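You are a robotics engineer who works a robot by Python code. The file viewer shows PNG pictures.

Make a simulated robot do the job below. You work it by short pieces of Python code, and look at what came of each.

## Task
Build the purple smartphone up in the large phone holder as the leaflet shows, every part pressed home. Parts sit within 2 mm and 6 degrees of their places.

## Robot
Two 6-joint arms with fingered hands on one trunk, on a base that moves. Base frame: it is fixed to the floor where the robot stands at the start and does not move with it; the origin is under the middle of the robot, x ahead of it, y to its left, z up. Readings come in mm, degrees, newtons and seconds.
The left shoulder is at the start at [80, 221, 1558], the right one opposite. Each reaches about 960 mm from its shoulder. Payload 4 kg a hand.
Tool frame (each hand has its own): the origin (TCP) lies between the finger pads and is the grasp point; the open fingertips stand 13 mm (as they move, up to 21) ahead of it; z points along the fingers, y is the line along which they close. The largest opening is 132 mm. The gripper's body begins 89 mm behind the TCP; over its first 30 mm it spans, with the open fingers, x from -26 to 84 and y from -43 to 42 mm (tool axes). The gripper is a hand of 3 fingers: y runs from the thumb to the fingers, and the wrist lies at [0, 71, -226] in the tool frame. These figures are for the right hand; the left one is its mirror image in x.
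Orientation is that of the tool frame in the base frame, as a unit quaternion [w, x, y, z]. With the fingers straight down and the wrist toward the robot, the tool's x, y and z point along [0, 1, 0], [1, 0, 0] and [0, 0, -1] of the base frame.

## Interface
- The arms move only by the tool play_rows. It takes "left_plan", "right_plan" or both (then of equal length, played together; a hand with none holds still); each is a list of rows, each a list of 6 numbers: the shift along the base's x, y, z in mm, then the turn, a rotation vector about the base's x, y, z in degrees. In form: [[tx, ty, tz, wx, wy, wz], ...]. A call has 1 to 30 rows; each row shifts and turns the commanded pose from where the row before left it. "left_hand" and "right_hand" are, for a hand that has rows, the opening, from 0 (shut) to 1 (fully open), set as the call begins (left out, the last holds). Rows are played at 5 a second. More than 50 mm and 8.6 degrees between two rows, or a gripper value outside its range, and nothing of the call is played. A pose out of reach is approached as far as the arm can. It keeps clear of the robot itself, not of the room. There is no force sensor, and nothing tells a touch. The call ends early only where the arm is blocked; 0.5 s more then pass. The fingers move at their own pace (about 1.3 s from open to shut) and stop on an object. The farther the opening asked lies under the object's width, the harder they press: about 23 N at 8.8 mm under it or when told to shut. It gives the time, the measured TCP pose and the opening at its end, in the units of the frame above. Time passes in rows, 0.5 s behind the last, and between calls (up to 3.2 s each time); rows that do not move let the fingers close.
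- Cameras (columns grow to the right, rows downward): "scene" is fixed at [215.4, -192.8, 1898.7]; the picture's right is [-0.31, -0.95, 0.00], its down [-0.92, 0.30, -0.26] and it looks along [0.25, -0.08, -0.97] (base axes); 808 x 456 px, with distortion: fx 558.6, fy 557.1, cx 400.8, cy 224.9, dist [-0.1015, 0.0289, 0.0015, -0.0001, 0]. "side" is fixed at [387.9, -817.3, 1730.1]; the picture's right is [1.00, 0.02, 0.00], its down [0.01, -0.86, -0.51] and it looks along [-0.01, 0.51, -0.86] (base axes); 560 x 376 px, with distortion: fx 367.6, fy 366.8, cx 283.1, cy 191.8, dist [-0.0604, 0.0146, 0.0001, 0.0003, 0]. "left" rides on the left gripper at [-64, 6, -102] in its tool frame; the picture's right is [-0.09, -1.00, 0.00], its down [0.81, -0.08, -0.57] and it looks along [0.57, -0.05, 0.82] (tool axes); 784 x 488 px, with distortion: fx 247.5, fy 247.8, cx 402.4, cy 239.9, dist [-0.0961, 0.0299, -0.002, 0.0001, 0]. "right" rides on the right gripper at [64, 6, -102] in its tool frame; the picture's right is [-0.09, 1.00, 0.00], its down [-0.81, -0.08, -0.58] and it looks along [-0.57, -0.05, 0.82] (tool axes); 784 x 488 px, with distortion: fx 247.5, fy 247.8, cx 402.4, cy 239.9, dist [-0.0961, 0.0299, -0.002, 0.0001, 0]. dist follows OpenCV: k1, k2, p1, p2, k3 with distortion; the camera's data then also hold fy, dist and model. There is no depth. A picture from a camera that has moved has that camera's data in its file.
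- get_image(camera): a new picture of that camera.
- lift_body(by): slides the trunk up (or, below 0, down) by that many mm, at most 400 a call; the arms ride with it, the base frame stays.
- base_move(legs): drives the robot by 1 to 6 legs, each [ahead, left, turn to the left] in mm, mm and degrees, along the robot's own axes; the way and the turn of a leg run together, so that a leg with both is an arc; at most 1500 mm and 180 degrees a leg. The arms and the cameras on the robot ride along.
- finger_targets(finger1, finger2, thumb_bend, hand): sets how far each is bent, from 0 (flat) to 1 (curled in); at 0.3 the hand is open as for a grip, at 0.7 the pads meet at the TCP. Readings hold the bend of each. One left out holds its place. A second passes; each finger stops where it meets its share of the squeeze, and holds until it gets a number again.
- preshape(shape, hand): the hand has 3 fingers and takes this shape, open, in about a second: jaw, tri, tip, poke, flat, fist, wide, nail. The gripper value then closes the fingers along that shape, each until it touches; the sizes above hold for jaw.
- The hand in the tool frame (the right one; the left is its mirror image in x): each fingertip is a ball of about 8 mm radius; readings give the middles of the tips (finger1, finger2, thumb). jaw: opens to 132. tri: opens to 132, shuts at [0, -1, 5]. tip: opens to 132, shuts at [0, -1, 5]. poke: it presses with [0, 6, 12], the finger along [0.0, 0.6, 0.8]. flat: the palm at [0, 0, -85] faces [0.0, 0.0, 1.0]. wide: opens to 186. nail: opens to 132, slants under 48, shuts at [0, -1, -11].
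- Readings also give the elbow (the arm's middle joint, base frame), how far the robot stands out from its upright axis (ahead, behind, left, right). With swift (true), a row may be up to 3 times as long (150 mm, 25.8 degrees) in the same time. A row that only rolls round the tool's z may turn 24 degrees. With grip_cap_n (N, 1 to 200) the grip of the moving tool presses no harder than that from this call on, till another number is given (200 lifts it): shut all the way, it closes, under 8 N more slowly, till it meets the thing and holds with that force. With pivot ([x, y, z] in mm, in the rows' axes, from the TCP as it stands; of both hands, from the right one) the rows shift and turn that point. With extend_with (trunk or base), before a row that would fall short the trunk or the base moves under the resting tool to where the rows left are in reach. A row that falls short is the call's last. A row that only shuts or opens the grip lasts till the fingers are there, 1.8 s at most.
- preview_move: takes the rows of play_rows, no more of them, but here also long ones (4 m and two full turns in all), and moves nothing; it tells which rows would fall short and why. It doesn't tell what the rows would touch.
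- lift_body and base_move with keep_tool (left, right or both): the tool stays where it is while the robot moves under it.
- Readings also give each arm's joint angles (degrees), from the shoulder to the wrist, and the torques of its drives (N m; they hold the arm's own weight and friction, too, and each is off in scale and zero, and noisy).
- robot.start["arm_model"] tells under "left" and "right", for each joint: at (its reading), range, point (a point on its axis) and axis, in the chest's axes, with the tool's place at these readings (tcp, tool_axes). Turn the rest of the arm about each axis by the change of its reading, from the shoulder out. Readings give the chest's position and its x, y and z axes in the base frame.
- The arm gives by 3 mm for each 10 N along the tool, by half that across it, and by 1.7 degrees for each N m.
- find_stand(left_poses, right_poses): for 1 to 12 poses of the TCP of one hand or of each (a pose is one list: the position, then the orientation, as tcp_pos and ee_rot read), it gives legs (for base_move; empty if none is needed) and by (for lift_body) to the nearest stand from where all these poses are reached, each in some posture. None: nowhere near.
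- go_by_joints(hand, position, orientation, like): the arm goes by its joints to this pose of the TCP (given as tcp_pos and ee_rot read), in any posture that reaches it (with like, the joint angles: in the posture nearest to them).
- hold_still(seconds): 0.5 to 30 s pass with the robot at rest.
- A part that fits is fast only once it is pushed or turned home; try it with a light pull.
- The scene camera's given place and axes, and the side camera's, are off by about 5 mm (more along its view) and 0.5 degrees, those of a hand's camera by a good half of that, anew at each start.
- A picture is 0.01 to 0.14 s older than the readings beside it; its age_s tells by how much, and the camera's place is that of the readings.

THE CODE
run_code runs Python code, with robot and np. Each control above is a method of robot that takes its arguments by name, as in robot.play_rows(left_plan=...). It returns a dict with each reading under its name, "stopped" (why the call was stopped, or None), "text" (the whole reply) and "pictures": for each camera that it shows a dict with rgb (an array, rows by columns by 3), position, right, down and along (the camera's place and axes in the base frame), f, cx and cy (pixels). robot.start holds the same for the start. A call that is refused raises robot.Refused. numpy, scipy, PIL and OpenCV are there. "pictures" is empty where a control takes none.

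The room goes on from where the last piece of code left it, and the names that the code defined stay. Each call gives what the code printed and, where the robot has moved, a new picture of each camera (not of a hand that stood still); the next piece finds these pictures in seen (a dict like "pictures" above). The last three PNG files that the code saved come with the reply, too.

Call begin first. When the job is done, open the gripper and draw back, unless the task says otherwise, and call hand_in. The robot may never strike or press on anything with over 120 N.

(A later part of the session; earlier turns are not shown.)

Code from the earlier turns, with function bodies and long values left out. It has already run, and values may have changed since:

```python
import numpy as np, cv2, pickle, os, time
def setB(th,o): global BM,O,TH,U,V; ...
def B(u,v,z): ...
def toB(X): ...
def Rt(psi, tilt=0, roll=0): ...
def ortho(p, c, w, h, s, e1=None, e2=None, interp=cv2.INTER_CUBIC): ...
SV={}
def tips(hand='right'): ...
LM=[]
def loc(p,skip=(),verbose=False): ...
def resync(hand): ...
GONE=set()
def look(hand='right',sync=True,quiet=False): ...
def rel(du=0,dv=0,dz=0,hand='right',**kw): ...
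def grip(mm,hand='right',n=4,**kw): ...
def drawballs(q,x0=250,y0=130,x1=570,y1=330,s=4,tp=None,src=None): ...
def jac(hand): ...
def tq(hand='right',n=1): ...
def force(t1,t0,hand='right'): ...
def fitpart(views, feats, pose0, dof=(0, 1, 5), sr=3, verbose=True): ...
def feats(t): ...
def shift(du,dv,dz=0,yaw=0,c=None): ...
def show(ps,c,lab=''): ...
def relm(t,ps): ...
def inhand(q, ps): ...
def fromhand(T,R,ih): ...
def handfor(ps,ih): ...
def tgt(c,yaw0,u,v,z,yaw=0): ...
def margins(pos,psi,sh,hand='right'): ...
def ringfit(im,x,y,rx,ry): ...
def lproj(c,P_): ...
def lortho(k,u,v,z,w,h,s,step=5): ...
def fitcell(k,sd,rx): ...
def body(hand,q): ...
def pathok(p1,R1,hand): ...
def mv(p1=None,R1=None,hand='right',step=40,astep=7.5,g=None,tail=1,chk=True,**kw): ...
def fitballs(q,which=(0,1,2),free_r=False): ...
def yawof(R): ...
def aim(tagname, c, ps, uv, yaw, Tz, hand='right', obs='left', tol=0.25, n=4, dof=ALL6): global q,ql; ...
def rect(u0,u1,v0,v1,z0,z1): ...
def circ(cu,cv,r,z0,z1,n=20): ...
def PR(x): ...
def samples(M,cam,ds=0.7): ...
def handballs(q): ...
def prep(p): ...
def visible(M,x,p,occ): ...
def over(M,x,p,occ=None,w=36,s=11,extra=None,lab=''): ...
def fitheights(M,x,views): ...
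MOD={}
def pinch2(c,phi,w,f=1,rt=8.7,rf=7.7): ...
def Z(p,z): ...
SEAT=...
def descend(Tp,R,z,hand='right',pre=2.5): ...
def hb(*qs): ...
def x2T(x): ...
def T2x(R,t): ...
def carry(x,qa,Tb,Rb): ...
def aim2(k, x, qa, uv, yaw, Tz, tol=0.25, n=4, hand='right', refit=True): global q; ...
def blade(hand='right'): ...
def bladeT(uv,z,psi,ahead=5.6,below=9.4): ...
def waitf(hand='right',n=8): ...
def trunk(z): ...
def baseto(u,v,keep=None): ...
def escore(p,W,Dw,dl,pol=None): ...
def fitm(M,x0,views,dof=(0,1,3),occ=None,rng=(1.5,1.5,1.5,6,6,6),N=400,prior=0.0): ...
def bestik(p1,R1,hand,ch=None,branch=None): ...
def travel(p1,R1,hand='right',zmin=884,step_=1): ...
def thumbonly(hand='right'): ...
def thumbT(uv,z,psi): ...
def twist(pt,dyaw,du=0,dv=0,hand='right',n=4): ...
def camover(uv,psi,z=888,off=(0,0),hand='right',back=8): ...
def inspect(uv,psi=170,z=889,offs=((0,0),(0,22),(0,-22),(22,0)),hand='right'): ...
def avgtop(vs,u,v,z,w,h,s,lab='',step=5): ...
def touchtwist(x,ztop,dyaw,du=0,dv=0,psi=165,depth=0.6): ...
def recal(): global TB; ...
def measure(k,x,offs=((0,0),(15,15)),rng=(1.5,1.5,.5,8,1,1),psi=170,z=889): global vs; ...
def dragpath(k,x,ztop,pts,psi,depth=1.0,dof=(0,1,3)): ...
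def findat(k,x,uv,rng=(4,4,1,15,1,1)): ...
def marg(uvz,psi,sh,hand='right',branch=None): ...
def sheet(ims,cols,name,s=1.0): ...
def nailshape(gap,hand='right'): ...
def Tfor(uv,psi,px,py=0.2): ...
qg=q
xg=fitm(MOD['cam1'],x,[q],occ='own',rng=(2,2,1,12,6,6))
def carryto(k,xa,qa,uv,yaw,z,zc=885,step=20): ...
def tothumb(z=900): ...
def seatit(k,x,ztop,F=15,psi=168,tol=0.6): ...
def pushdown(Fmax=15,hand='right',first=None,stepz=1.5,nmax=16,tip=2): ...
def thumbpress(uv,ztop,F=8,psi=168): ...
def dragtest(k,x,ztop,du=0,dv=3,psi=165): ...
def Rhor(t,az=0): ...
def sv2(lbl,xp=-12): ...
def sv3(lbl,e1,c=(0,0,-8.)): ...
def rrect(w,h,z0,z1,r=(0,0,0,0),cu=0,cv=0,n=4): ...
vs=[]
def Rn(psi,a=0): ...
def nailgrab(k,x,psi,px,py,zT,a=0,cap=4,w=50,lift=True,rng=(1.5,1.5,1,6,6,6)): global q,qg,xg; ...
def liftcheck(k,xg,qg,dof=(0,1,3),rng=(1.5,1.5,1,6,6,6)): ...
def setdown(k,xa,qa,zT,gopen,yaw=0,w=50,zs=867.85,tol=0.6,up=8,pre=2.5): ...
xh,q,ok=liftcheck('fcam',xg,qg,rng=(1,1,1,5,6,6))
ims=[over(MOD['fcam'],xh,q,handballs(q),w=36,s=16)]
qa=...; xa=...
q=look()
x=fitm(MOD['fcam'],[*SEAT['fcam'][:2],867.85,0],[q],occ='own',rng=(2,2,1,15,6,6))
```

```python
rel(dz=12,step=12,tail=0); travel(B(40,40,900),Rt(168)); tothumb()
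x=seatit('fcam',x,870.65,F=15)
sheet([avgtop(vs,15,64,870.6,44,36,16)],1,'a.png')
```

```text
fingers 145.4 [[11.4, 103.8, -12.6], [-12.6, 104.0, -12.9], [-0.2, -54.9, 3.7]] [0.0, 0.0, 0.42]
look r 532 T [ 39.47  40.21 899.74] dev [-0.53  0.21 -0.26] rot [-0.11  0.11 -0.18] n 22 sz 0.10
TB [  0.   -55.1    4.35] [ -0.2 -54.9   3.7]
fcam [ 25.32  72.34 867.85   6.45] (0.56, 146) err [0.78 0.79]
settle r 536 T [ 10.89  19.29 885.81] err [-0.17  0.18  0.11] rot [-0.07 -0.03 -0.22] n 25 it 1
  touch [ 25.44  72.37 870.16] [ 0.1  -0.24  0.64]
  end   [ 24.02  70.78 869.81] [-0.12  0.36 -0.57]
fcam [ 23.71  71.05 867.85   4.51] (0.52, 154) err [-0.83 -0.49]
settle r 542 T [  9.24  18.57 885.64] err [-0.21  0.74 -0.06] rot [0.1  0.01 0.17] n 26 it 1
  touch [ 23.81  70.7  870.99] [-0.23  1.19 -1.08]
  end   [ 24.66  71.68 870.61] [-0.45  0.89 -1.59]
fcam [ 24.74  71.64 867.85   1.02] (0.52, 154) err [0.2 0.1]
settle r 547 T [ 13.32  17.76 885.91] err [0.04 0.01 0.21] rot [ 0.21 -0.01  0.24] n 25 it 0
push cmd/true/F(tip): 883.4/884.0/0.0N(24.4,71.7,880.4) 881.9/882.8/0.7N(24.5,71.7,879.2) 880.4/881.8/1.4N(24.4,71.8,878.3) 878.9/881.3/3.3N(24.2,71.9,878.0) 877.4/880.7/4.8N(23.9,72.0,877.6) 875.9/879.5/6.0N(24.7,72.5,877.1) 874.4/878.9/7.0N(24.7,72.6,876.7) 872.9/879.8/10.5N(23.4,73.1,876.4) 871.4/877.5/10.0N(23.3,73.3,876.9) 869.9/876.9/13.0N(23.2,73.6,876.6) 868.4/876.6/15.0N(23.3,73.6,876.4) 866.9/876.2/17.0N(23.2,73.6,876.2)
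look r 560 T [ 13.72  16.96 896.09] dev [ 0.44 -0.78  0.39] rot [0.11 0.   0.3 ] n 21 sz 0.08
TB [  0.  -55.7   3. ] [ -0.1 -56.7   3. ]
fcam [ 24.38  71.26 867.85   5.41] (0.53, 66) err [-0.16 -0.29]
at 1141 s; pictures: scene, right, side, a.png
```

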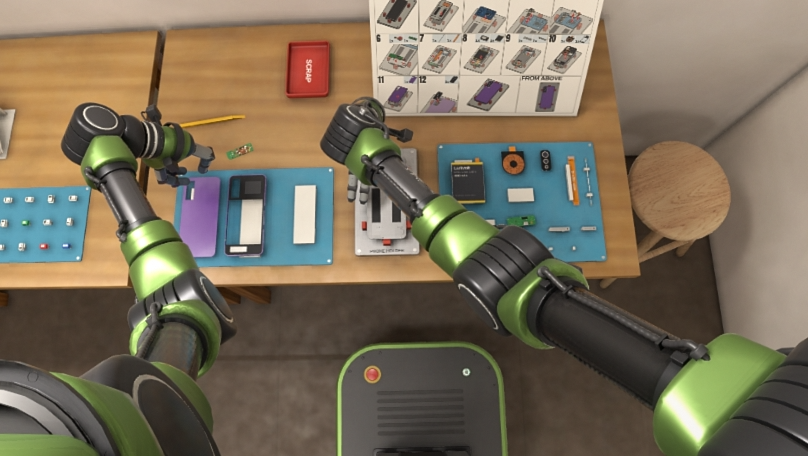

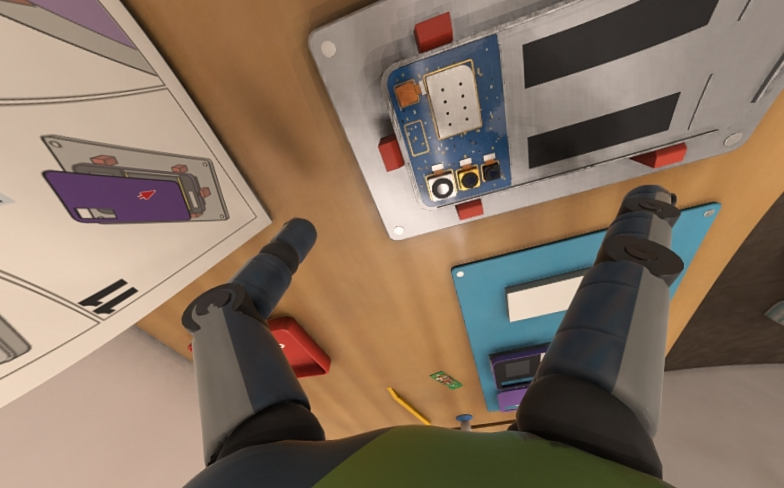

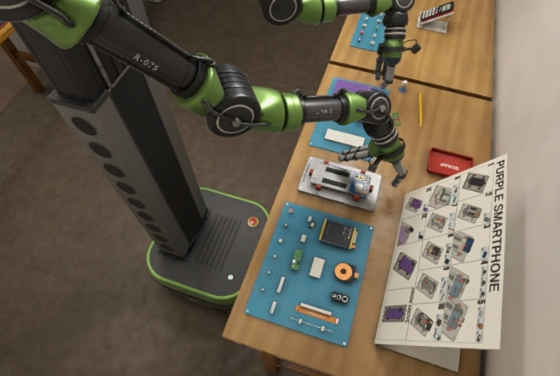

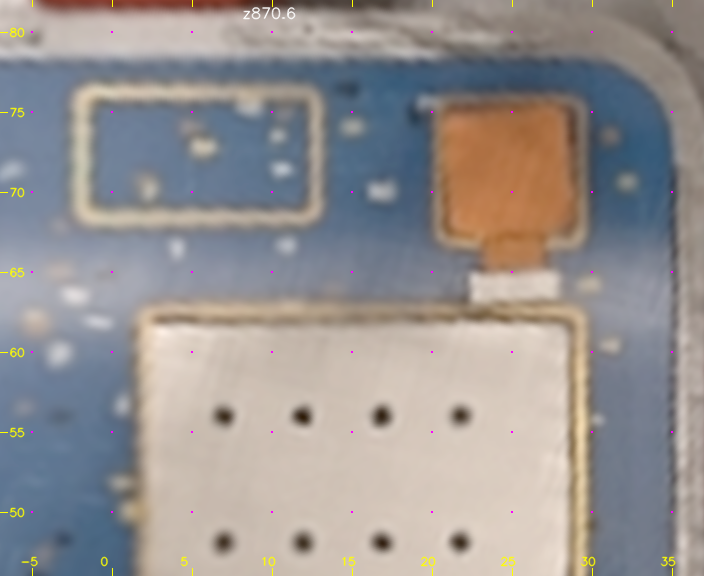

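```python
vs=inspect(x[:2],psi=170,offs=((0,0),(0,14),(-14,0)),z=886)
for p in vs[:2]:
    q_=loc(p,GONE,verbose=True); print(q_['sig'],toB(q_['position']))
x=fitm(MOD['fcam'],x,vs,occ='own',rng=(1,1,1,6,1,1)); print(x,fitm.score)
sheet([avgtop([p],18,66,z_,32,28,19) for z_ in (870.6,867.85) for p in vs],3,'a.png')
```

```text
[('Lfr', 0.2), ('Lnr', 0.6), ('Hfl', 0.3), ('Hfr', 0.2), ('mid', 0.4), ('mid', 0.1), ('mid', 0.1), ('mid', 0.2), ('mid', 0.5), ('mid', 0.3), ('mid', 0.4), ('board', 0.8), ('cam3f', 0.9), ('shieldS', 1.4), ('camS', 1.1), ('camS', 1.1), ('camS', 1.2)]
[0.06 0.08 0.13] [ 31.84  69.58 989.32]
[('Lfr', 0.3), ('Lnr', 0.5), ('Hfl', 0.1), ('Hfr', 0.1), ('board', 0.9), ('mid', 0.5), ('mid', 0.2), ('mid', 0.4), ('mid', 0.2), ('mid', 0.7), ('mid', 0.4), ('board', 0.8), ('cam3f', 0.9), ('camS', 1.0), ('camS', 1.2), ('camS', 1.2)]
[0.07 0.08 0.13] [ 32.34  83.37 987.88]
[ 24.53  71.3  867.85   5.02   0.     0.  ] (0.46, 198)
at 1144 s; pictures: scene, right, side, a.png
```

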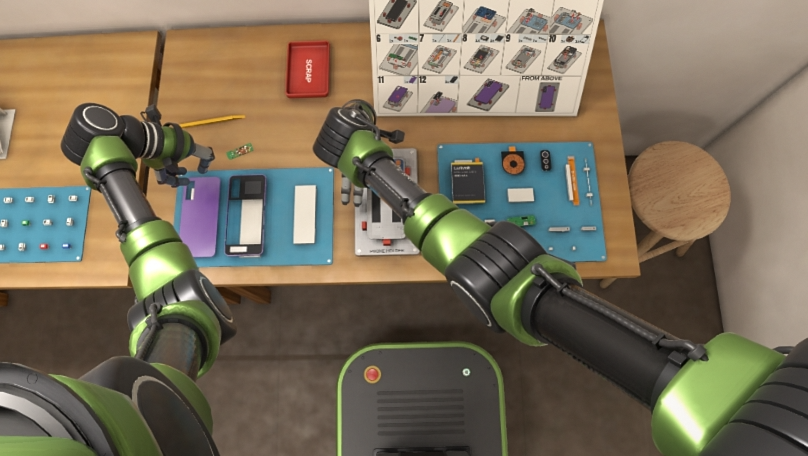

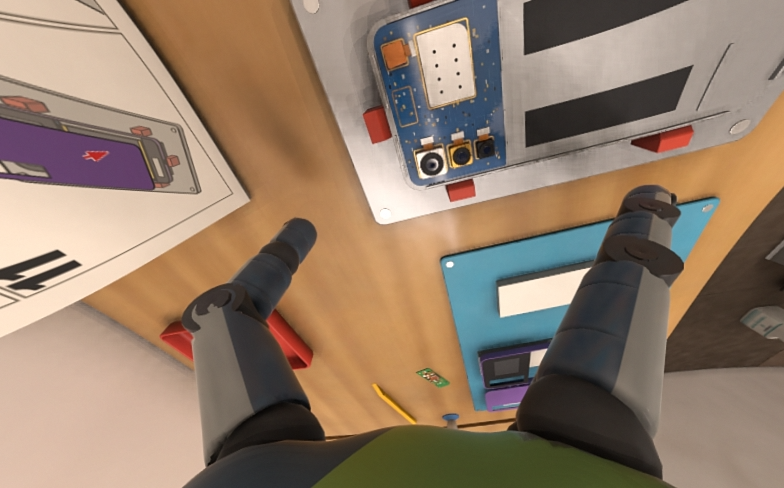

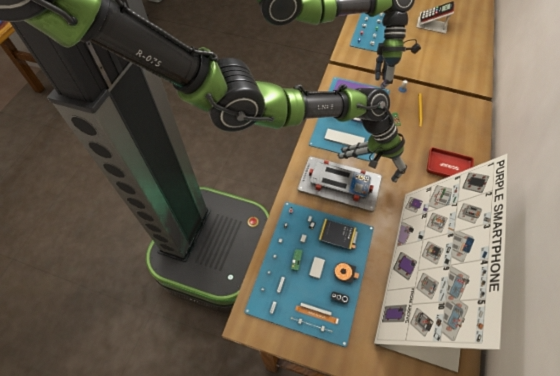

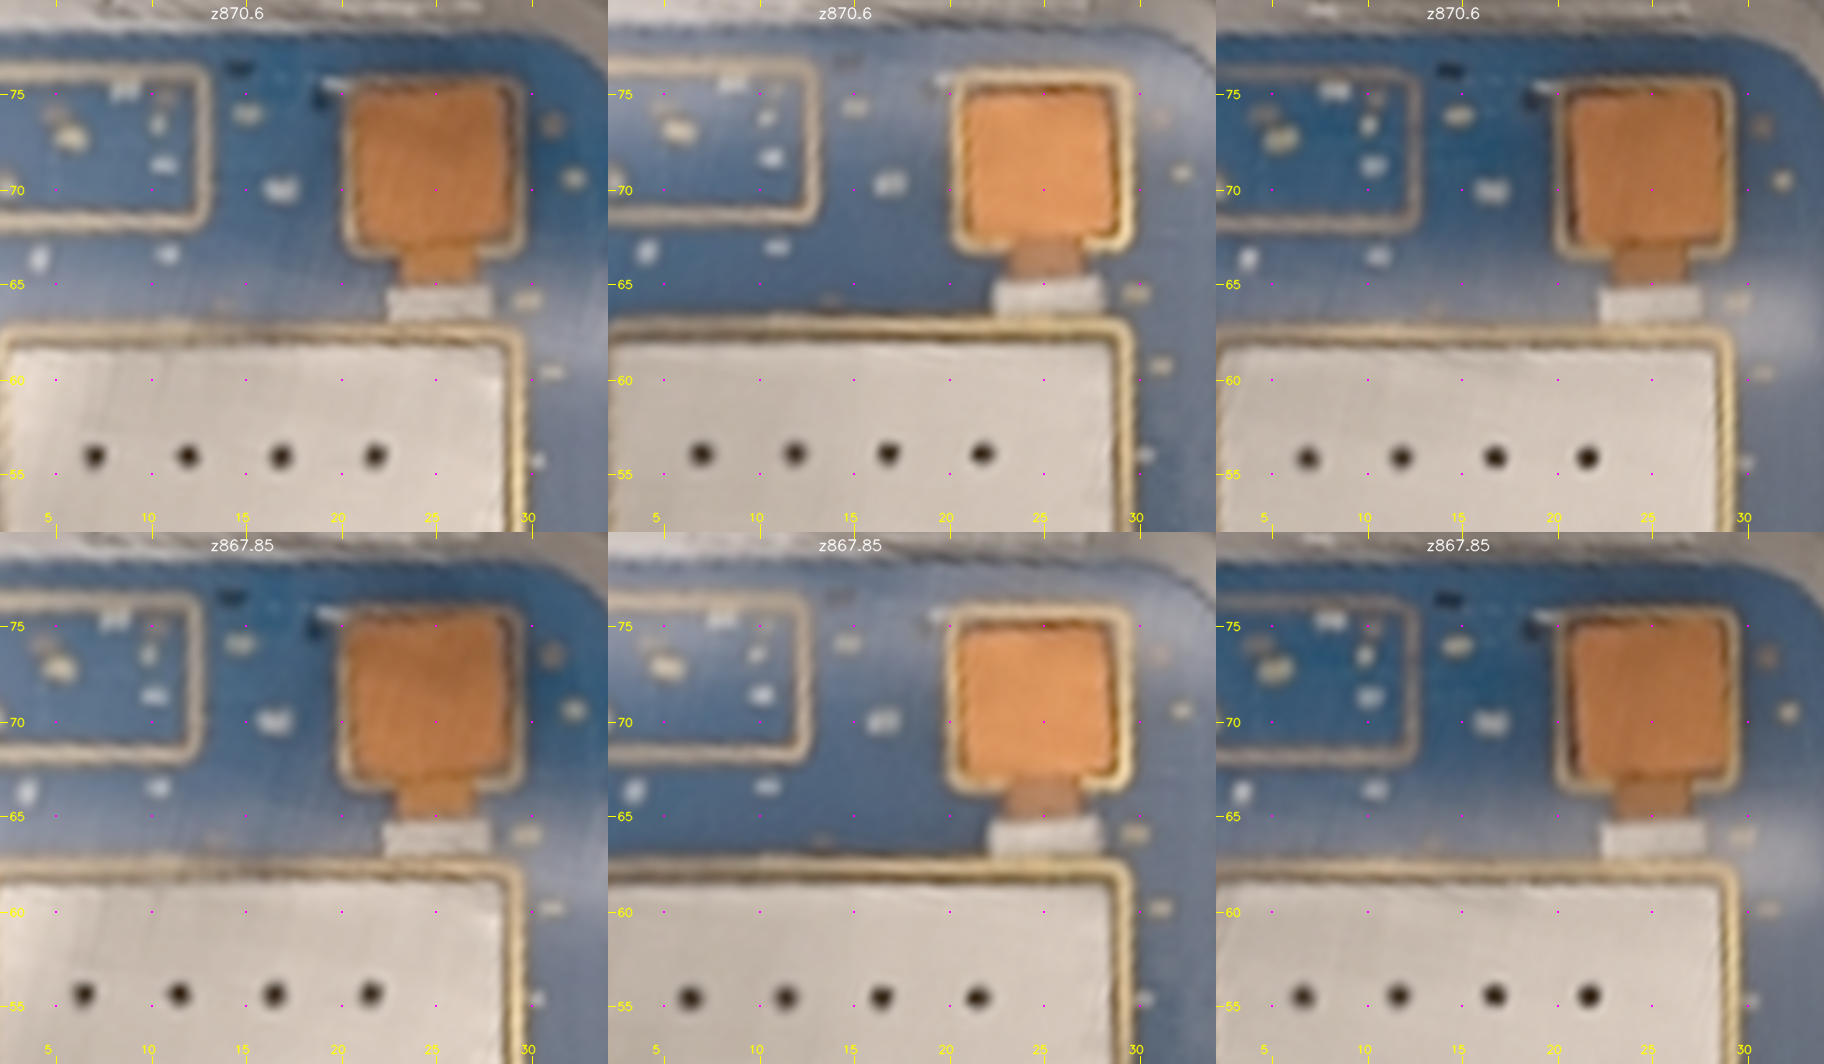

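```python
print({t:sum(l['tag']==t for l in LM) for t in set(l['tag'] for l in LM)},GONE)
PH={'mid','board','cam3f','camS','shieldS'}
def partshift(views,tags=('mid','board','cam3f','camS','shieldS')):
    vv=[loc(p,GONE|PH) for p in views]; print('n',[p['n'] for p in vv],[np.round(p['sig'],2).tolist() for p in vv])
    for t in tags:
        f_=feats(t); c=np.mean([l['X'] for l in f_],0); ps=fitpart(vv,f_,(np.eye(3),np.zeros(3)),dof=(0,1,5) if len(f_)>3 else (0,1),verbose=False)
        print(t,'at',toB(c),'moved',(ps[0]@c+ps[1]-c)@BM,'yaw %.2f'%yawof(ps[0]))
    return vv
vs2=inspect((10,10),psi=170,offs=((25,0),(45,20),(45,-30)),z=900)
vv=partshift(vs2); vv=partshift(vs)
```

```text
{'cam2': 1, 'shield': 6, 'flex': 4, 'fcam': 1, 'lens': 4, 'bat': 12, 'ear': 2, 'vib': 1, 'sub': 5, 'camS': 3, 'br1': 1, 'cam1': 1, 'spk': 2, 'br2': 1, 'mid': 13, 'cam3f': 1, 'coil': 7, 'board': 23, 'shieldS': 2, 'txt': 8} {'cam3', 'cam2', 'shield', 'fcam', 'cam1'}
n [9, 7, 11] [[0.16, 0.12, 0.14], [0.15, 0.12, 0.13], [0.12, 0.1, 0.1]]
mid at [  4.57   2.29 866.83] moved [-0.14 -0.01  0.  ] yaw 0.03
board at [  6.25  58.77 868.05] moved [ 0.1 -0.4  0. ] yaw -0.24
cam3f at [-16.18  40.39 869.  ] moved [ 0.37 -0.41  0.  ] yaw -0.00
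camS at [-12.27  53.12 868.8 ] moved [ 0.44 -0.13  0.  ] yaw -0.00
shieldS at [ 13.7   52.35 869.65] moved [ 0.49 -0.21  0.  ] yaw -0.00
n [4, 4, 3] [[0.11, 0.11, 0.18], [0.1, 0.11, 0.18], [0.16, 0.17, 0.25]]
mid at [  4.57   2.29 866.83] moved [-0.21 -0.2   0.  ] yaw 0.11
board at [  6.25  58.77 868.05] moved [ 0.14 -0.37  0.  ] yaw -0.19
cam3f at [-16.18  40.39 869.  ] moved [ 0.32 -0.32  0.  ] yaw -0.00
camS at [-12.27  53.12 868.8 ] moved [ 0.48 -0.26  0.  ] yaw -0.00
shieldS at [ 13.7   52.35 869.65] moved [ 0.47 -0.31  0.  ] yaw -0.00
at 1147 s; pictures: scene, right, side
```

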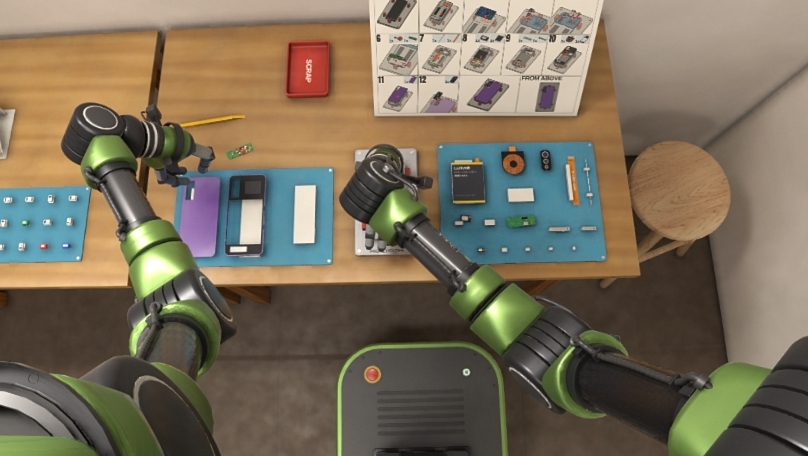

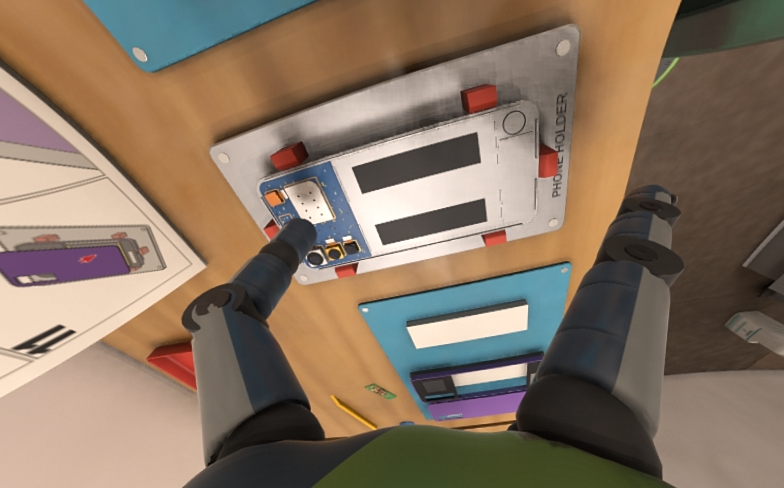

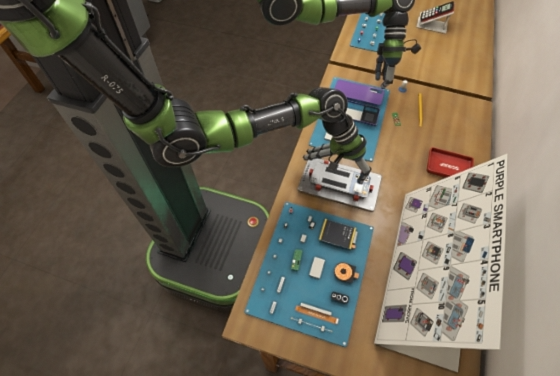

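```python
def phoneshift(tags=('mid','board','camS','shieldS'),uv=(35,10),psi=170,z=897):
    global vs
    vs=inspect(uv,psi=psi,offs=((0,0),),z=z); vv=[loc(p,GONE|PH) for p in vs]; out={}
    for t in tags:
        f_=feats(t); c=np.mean([l['X'] for l in f_],0); ps=fitpart(vv,f_,(np.eye(3),np.zeros(3)),dof=(0,1,5) if len(f_)>3 else (0,1),verbose=False)
        out[t]=np.round(np.r_[((ps[0]@c+ps[1]-c)@BM)[:2],yawof(ps[0])],2).tolist()
    print('  shift',out); return out
phoneshift()
for du,dv in ((-4,0),(4,0),(0,4)):
    touchtwist([-3,40],867.85,0,du,dv,depth=1.8); phoneshift()
```

```text
shift {'mid': [-0.17, -0.09, 0.03], 'board': [0.2, -0.46, -0.09], 'camS': [0.43, -0.19, -0.0], 'shieldS': [0.51, -0.25, -0.0]}
settle r 570 T [-17.34 -13.85 881.42] err [ 0.07 -0.05 -0.13] rot [ 0.14  0.22 -0.13] n 19 it 1
  touch [ -2.78  40.61 868.94] [-0.18 -0.48  3.58]
  end   [ -4.91  40.42 868.65] [ 1.95 -0.3   3.82]
  shift {'mid': [-0.23, 0.07, 0.09], 'board': [-0.68, 0.02, 0.1], 'camS': [-0.38, 0.25, -0.0], 'shieldS': [-0.39, 0.29, -0.0]}
settle r 575 T [-17.21 -13.28 881.57] err [0.2  0.52 0.02] rot [-0.01  0.06 -0.1 ] n 19 it 1
  touch [ -2.77  40.78 868.75] [ 1.35 -0.82  6.01]
  end   [ -1.57  41.22 868.79] [-1.93  0.14  5.47]
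  shift {'mid': [-0.17, -0.06, 0.05], 'board': [0.2, 0.04, -0.12], 'camS': [0.47, 0.27, -0.0], 'shieldS': [0.49, 0.26, -0.0]}
settle r 580 T [-17.56 -12.98 881.37] err [-0.14  0.82 -0.18] rot [-0.27 -0.19 -0.21] n 19 it 1
  touch [ -3.15  40.11 868.95] [ 1.02 -0.6   4.  ]
  end   [ -3.27  42.7  868.92] [ 1.03 -1.6   4.98]
fit failed 1
  shift {'mid': [-0.18, -0.07, 0.06], 'board': [0.0, 0.0, -0.0], 'camS': [0.38, 0.48, -0.0], 'shieldS': [0.41, 0.48, -0.0]}
at 1173 s; pictures: scene, right, side
```

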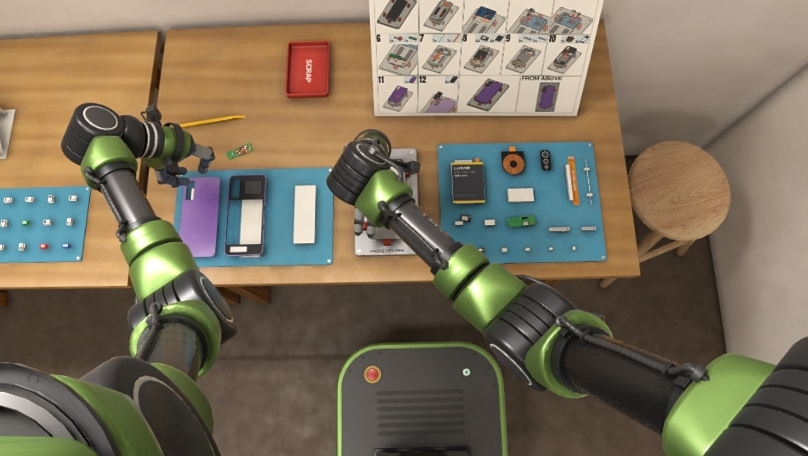

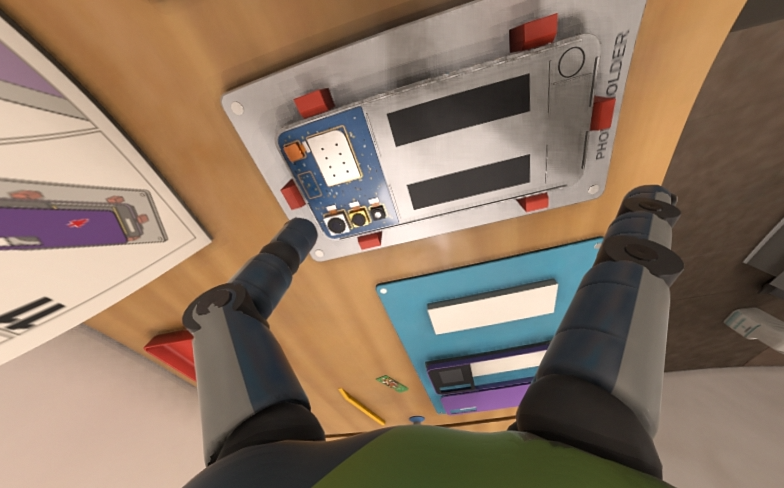

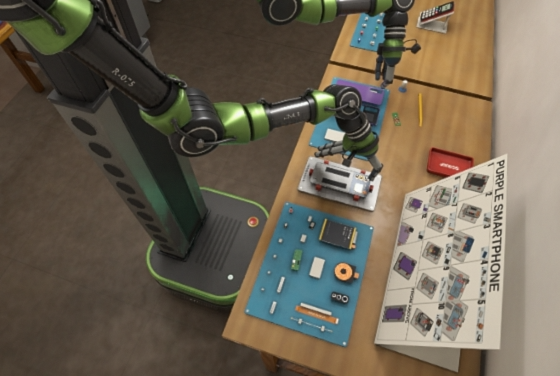

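```python
recal(); thumbpress([-4.3,52],867.85,F=25); recal(); phoneshift()
```

```text
look r 584 T [-20.49  23.2  897.49] dev [-0. -0. -0.] rot [-0.  0.  0.] n 21 sz 0.09
TB [  0.   -55.3    2.95] [ -0.2 -55.3   2.1]
settle r 586 T [-16.58  -1.84 881.67] err [-0.79  0.25  0.17] rot [-0.22 -0.01  0.04] n 17 it 1
push cmd/true/F(tip): 879.2/880.7/4.1N(-5.0,52.2,878.4) 877.7/880.2/6.0N(-5.0,52.4,878.2) 876.2/879.6/8.7N(-5.1,52.4,878.5) 874.7/878.0/8.3N(-5.0,52.6,876.8) 873.2/877.8/10.5N(-5.1,52.6,876.9) 871.7/877.5/12.5N(-5.0,52.9,876.8) 870.2/877.1/13.5N(-4.5,52.3,876.3) 868.7/876.6/17.0N(-4.6,52.1,876.1) 867.2/876.3/19.1N(-4.6,52.3,875.9) 865.7/875.9/22.4N(-4.6,52.0,875.9) 864.2/875.6/23.3N(-4.6,52.3,875.7) 862.7/875.2/26.1N(-4.6,52.2,875.6)
look r 599 T [-15.66  -2.06 892.22] dev [0.14 0.03 0.72] rot [-0.12  0.15 -0.07] n 21 sz 0.07
TB [  0.   -55.6    3.35] [  0.1 -55.2   2.5]
  shift {'mid': [-0.11, -0.1, -0.0], 'board': [-0.05, -0.12, 0.17], 'camS': [0.14, 0.11, -0.0], 'shieldS': [2.05, 0.1, -0.0]}
at 1188 s; pictures: scene, side
```

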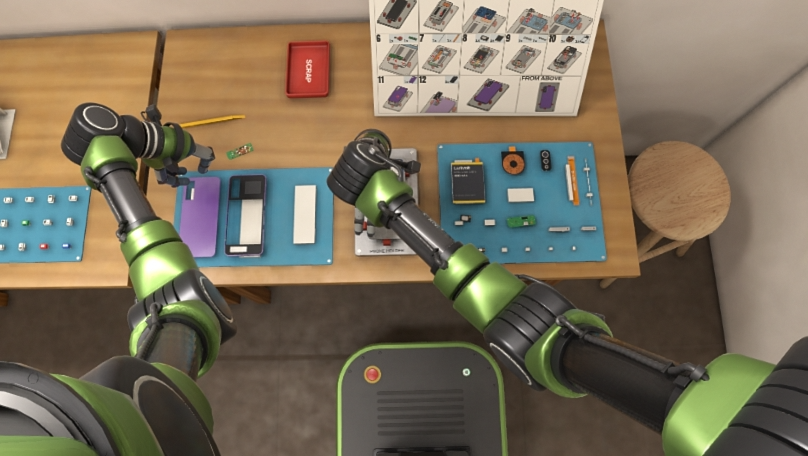

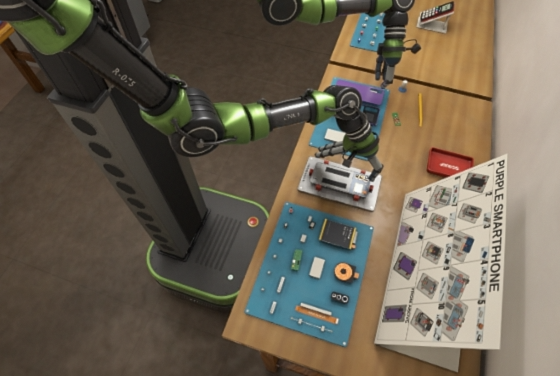

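```python
GONE.add('shieldS')
vs=inspect((8,55),psi=170,offs=((0,0),(20,10)),z=886)
xs=fitm(MOD['shield'],[16.5,52.3,867.85,0],vs,occ='own',rng=(1.5,1.5,1,4,1,1)); print(xs,fitm.score)
xf=fitm(MOD['fcam'],x,vs,occ='own',rng=(1.5,1.5,1,8,1,1)); print(xf,fitm.score)
sheet([avgtop([vs[1]],2,56,869.6,76,56,20)],1,'a.png')
```

```text
[ 16.84  52.2  867.85  -1.19   0.     0.  ] (1.15, 128)
[ 24.22  71.59 867.85   3.74   0.     0.  ] (0.54, 132)
at 1190 s; pictures: scene, right, side, a.png
```

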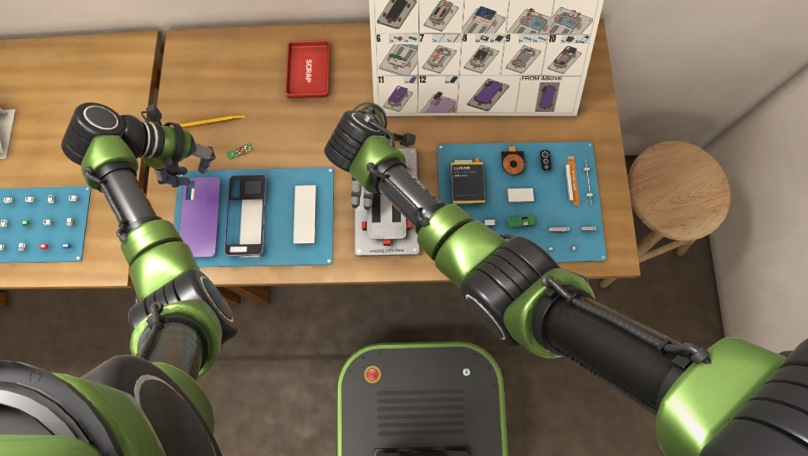

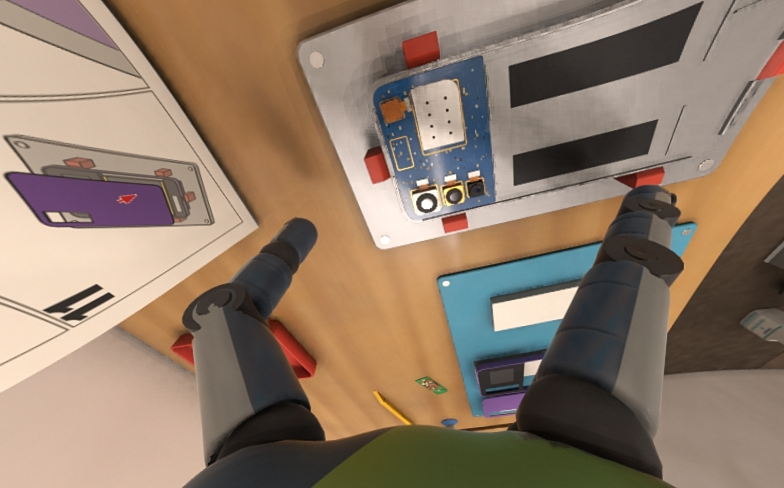

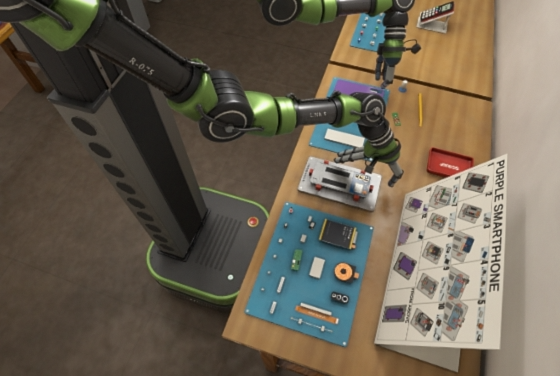

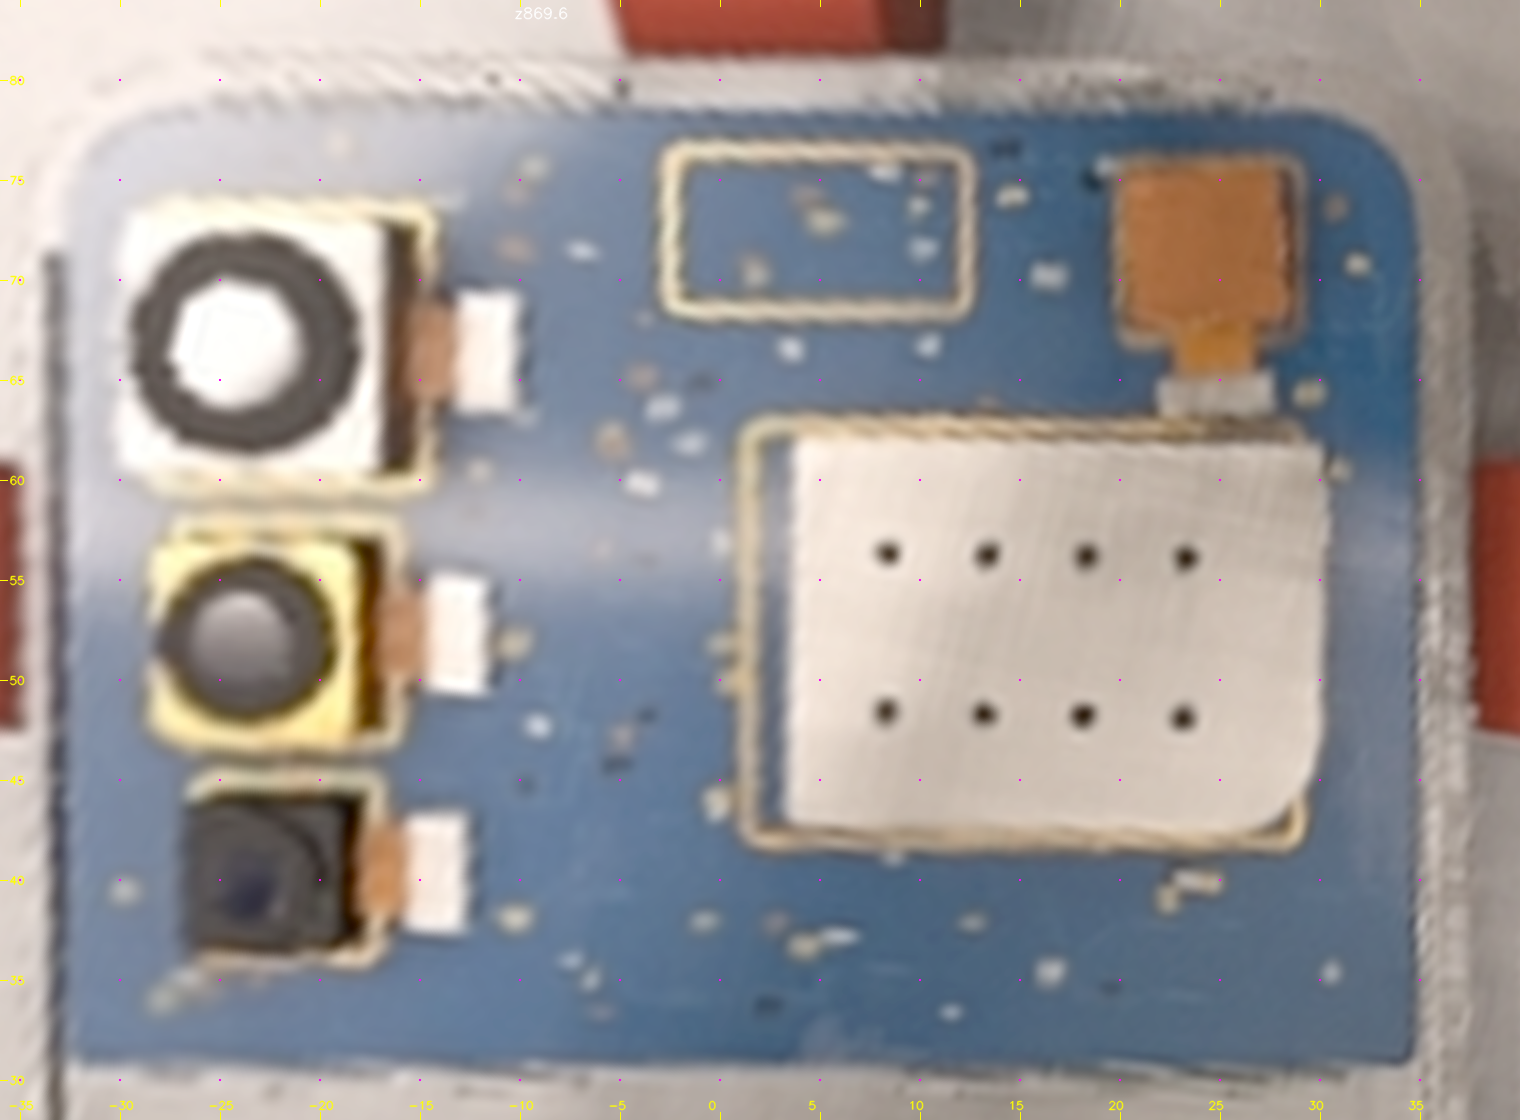

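```python
for du,dv in ((-3.5,0),(3.5,-2)):
    touchtwist([-4.5,35.5],867.85,0,du,dv,depth=1.5); phoneshift(('mid','board','camS'))
```

```text
settle r 604 T [-18.28 -18.78 881.64] err [ 0.61 -0.58 -0.26] rot [-0.31 -0.19 -0.07] n 18 it 1
  touch [ -5.07  35.79 867.07] [ 0.39 -1.11  2.28]
  end   [ -7.6   35.54 866.78] [ 1.41 -0.57  2.39]
  shift {'mid': [-0.14, -0.04, 0.06], 'board': [-0.13, -0.09, 0.09], 'camS': [0.08, 0.12, -0.0]}
settle r 609 T [-18.65 -18.43 882.44] err [ 0.24 -0.23  0.54] rot [0.03 0.02 0.26] n 18 it 1
  touch [ -4.56  36.02 867.02] [ 0.57 -0.55  1.33]
  end   [ -1.64  34.05 866.94] [-0.92  0.4   2.05]
  shift {'mid': [-0.1, 0.05, 0.04], 'board': [-0.04, 0.01, 0.22], 'camS': [0.16, 0.26, -0.0]}
at 1207 s; pictures: scene, right, side
```

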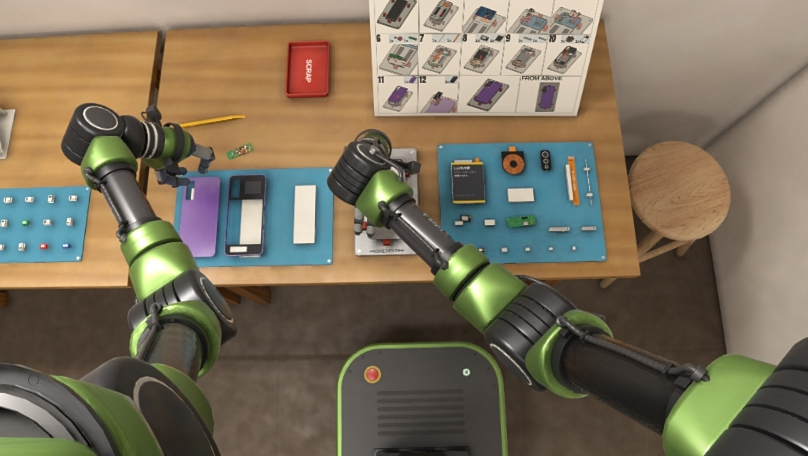

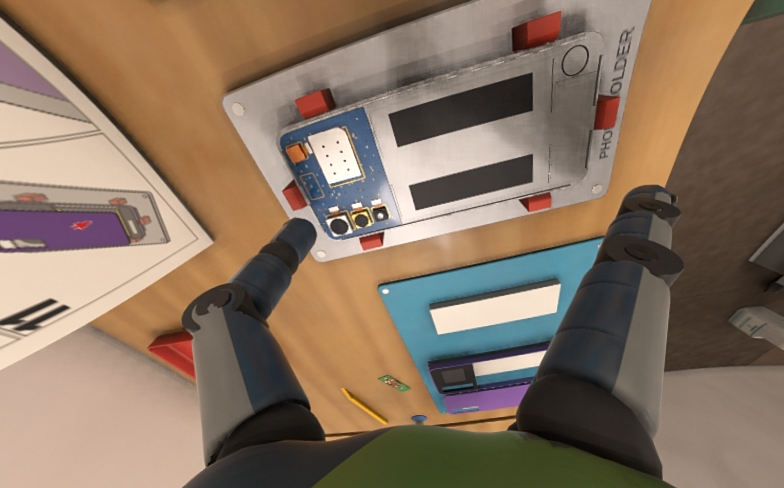

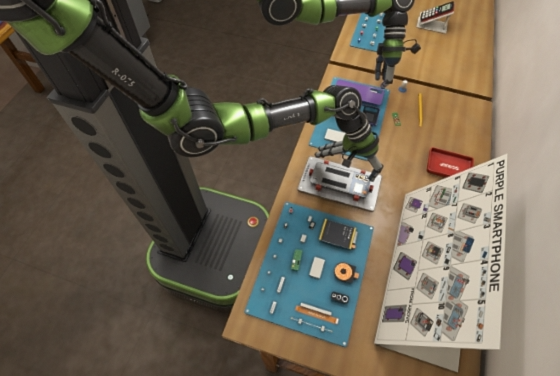

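```python
for k,p in SV.items(): print(k,p['rtips'].tolist())
ims=[]
for k,p in list(SV.items())[:12]:
    tp,Rr_=p['rp']; im=np.ascontiguousarray(ortho(p,tp+Rr_@np.array([-4,0,-25.]),160,110,3,Rr_[:,1],-Rr_[:,2])); cv2.putText(im,k,(5,20),0,0.7,(255,0,0),2); ims.append(im)
sheet(ims,4,'a.png')
```

```text
nail0.22 [[12.0, 22.2, -10.7], [-11.7, 21.9, -10.9], [-0.2, -22.6, -11.6]]
nail0.36 [[11.2, 31.4, -10.5], [-11.5, 31.6, -10.9], [0.5, -33.3, -12.0]]
nail0.45 [[12.6, 37.9, -3.2], [-12.1, 38.0, -4.2], [-0.3, -39.1, -3.8]]
jaw0.55 [[11.9, 44.3, 5.4], [-12.5, 43.8, 5.0], [0.3, -44.5, 4.1]]
jaw0.25 [[12.3, 24.9, 6.2], [-11.6, 24.6, 5.9], [0.3, -26.1, 4.3]]
jaw0.08 [[11.4, 13.8, 4.5], [-12.9, 13.3, 5.0], [0.0, -14.6, 4.0]]
tip0.55 [[12.0, 44.4, 5.0], [-12.2, 43.7, 5.3], [-0.3, -45.5, 3.9]]
tip0.25 [[11.4, 25.1, 5.1], [-11.4, 24.6, 5.3], [0.0, -24.8, 4.3]]
tip0.08 [[11.5, 13.1, 4.6], [-11.2, 13.0, 5.5], [-0.8, -15.4, 3.9]]
nail f2 .5 [[12.3, 20.8, -11.4], [-11.7, 35.6, 3.0], [0.1, -21.4, -11.9]]
f1 .68 th .52 [[11.8, 5.7, 0.2], [-12.2, 40.0, 4.9], [-0.1, -37.9, 4.3]]
f1 .75 th .68 [[11.3, 0.4, -1.8], [-12.2, 40.0, 4.9], [-0.8, -12.8, 3.7]]
f1 .6 th .6 f2 .9 [[12.8, 23.6, 4.9], [-12.0, -12.3, -15.1], [-0.6, -25.4, 4.7]]
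poke [[11.7, 13.9, -19.7], [-12.0, 8.7, -21.3], [0.3, 26.8, -12.7]]
fist [[12.2, -34.5, -75.3], [-11.8, -35.8, -75.2], [0.0, 0.3, 7.2]]
n16 [[11.4, 16.1, -11.2], [-11.3, 15.9, -10.9], [-0.4, -17.8, -12.2]]
n4 [[11.6, 10.4, -11.2], [-12.5, 10.2, -11.4], [-0.1, -10.6, -11.4]]
n28 [[12.6, 21.9, -10.8], [-11.9, 21.7, -10.9], [-0.9, -23.2, -11.4]]
n44 [[12.5, 30.2, -11.2], [-12.2, 30.2, -10.9], [0.4, -30.3, -12.4]]
at 1207 s; pictures: a.png
```

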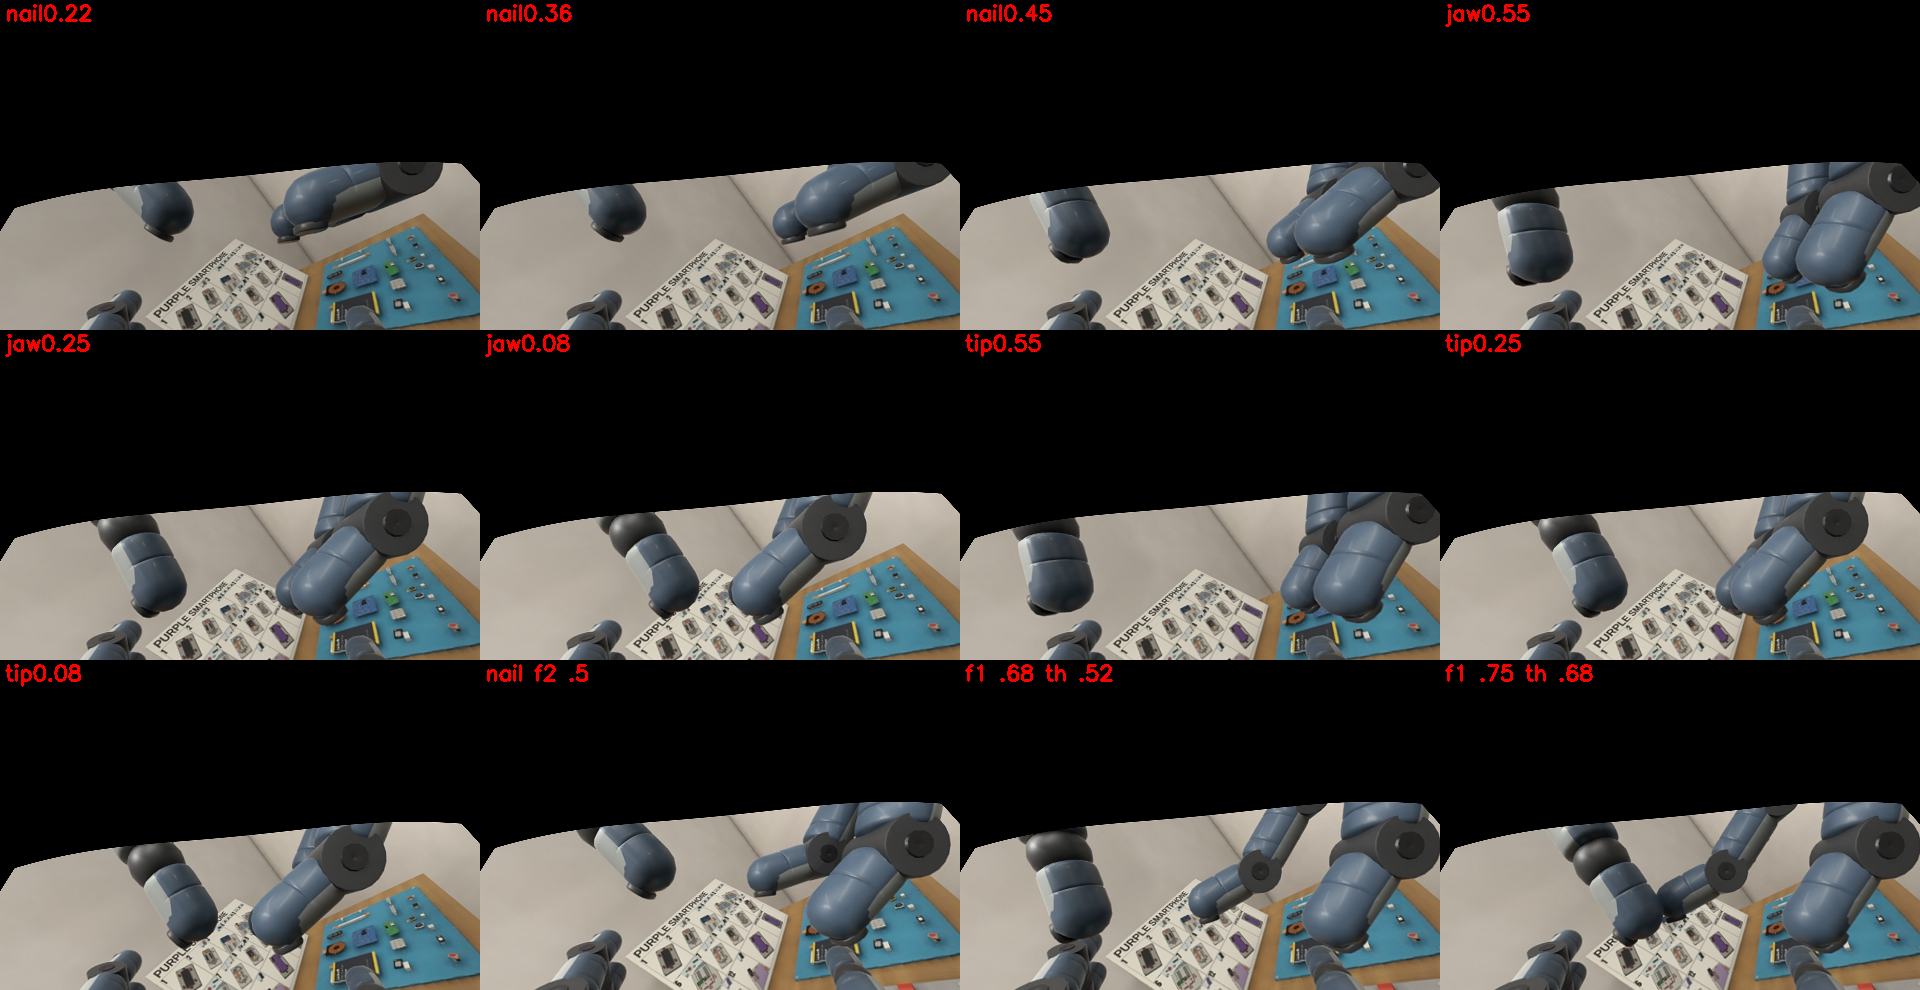

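```python
for t in ('board','camS','cam3f'):
    relm(t,shift(*{'board':(-0.05,-0.05),'camS':(0.15,0.2),'cam3f':(0.05,0.0)}[t]))
recal()
touchtwist(xs,869.65,3,-1.8,0.1,depth=1.2); xs=measure('shield',np.array([15.2,52.3,867.85,0,0,0]),offs=((0,0),),rng=(2,1.5,.5,3,1,1))
touchtwist(xf,870.65,-12,0.2,0,depth=0.7); xf=measure('fcam',xf)
sheet([avgtop(vs,15,60,869.6,44,44,18)],1,'a.png')
```

```text
look r 613 T [-20.06  24.33 896.69] dev [0.02 0.03 0.01] rot [-0.01  0.01  0.  ] n 23 sz 0.08
TB [  0.   -55.8    2.85] [ -0.4 -56.1   3. ]
settle r 615 T [  2.83  -1.16 883.22] err [0.43 0.54 0.02] rot [-0.04 -0.22  0.18] n 23 it 1
  touch [ 16.82  51.8  869.28] [-0.61  0.    2.65]
  end   [ 16.42  51.97 869.23] [ 0.87 -0.08  2.51]
shield [ 15.02  52.22 867.85  -1.07] (1.14, 64) err [ 0.01 -0.08]
settle r 620 T [  9.39  18.16 884.05] err [-0.39  0.47 -0.15] rot [0.17 0.22 0.2 ] n 24 it 1
  touch [ 24.36  72.17 870.09] [-0.09 -0.06  0.23]
  end   [ 24.41  71.56 870.27] [-0.46  0.51 -1.35]
fcam [ 24.08  71.57 867.85   5.29] (0.48, 146) err [-0.46  0.02]
at 1223 s; pictures: scene, right, side, a.png
```

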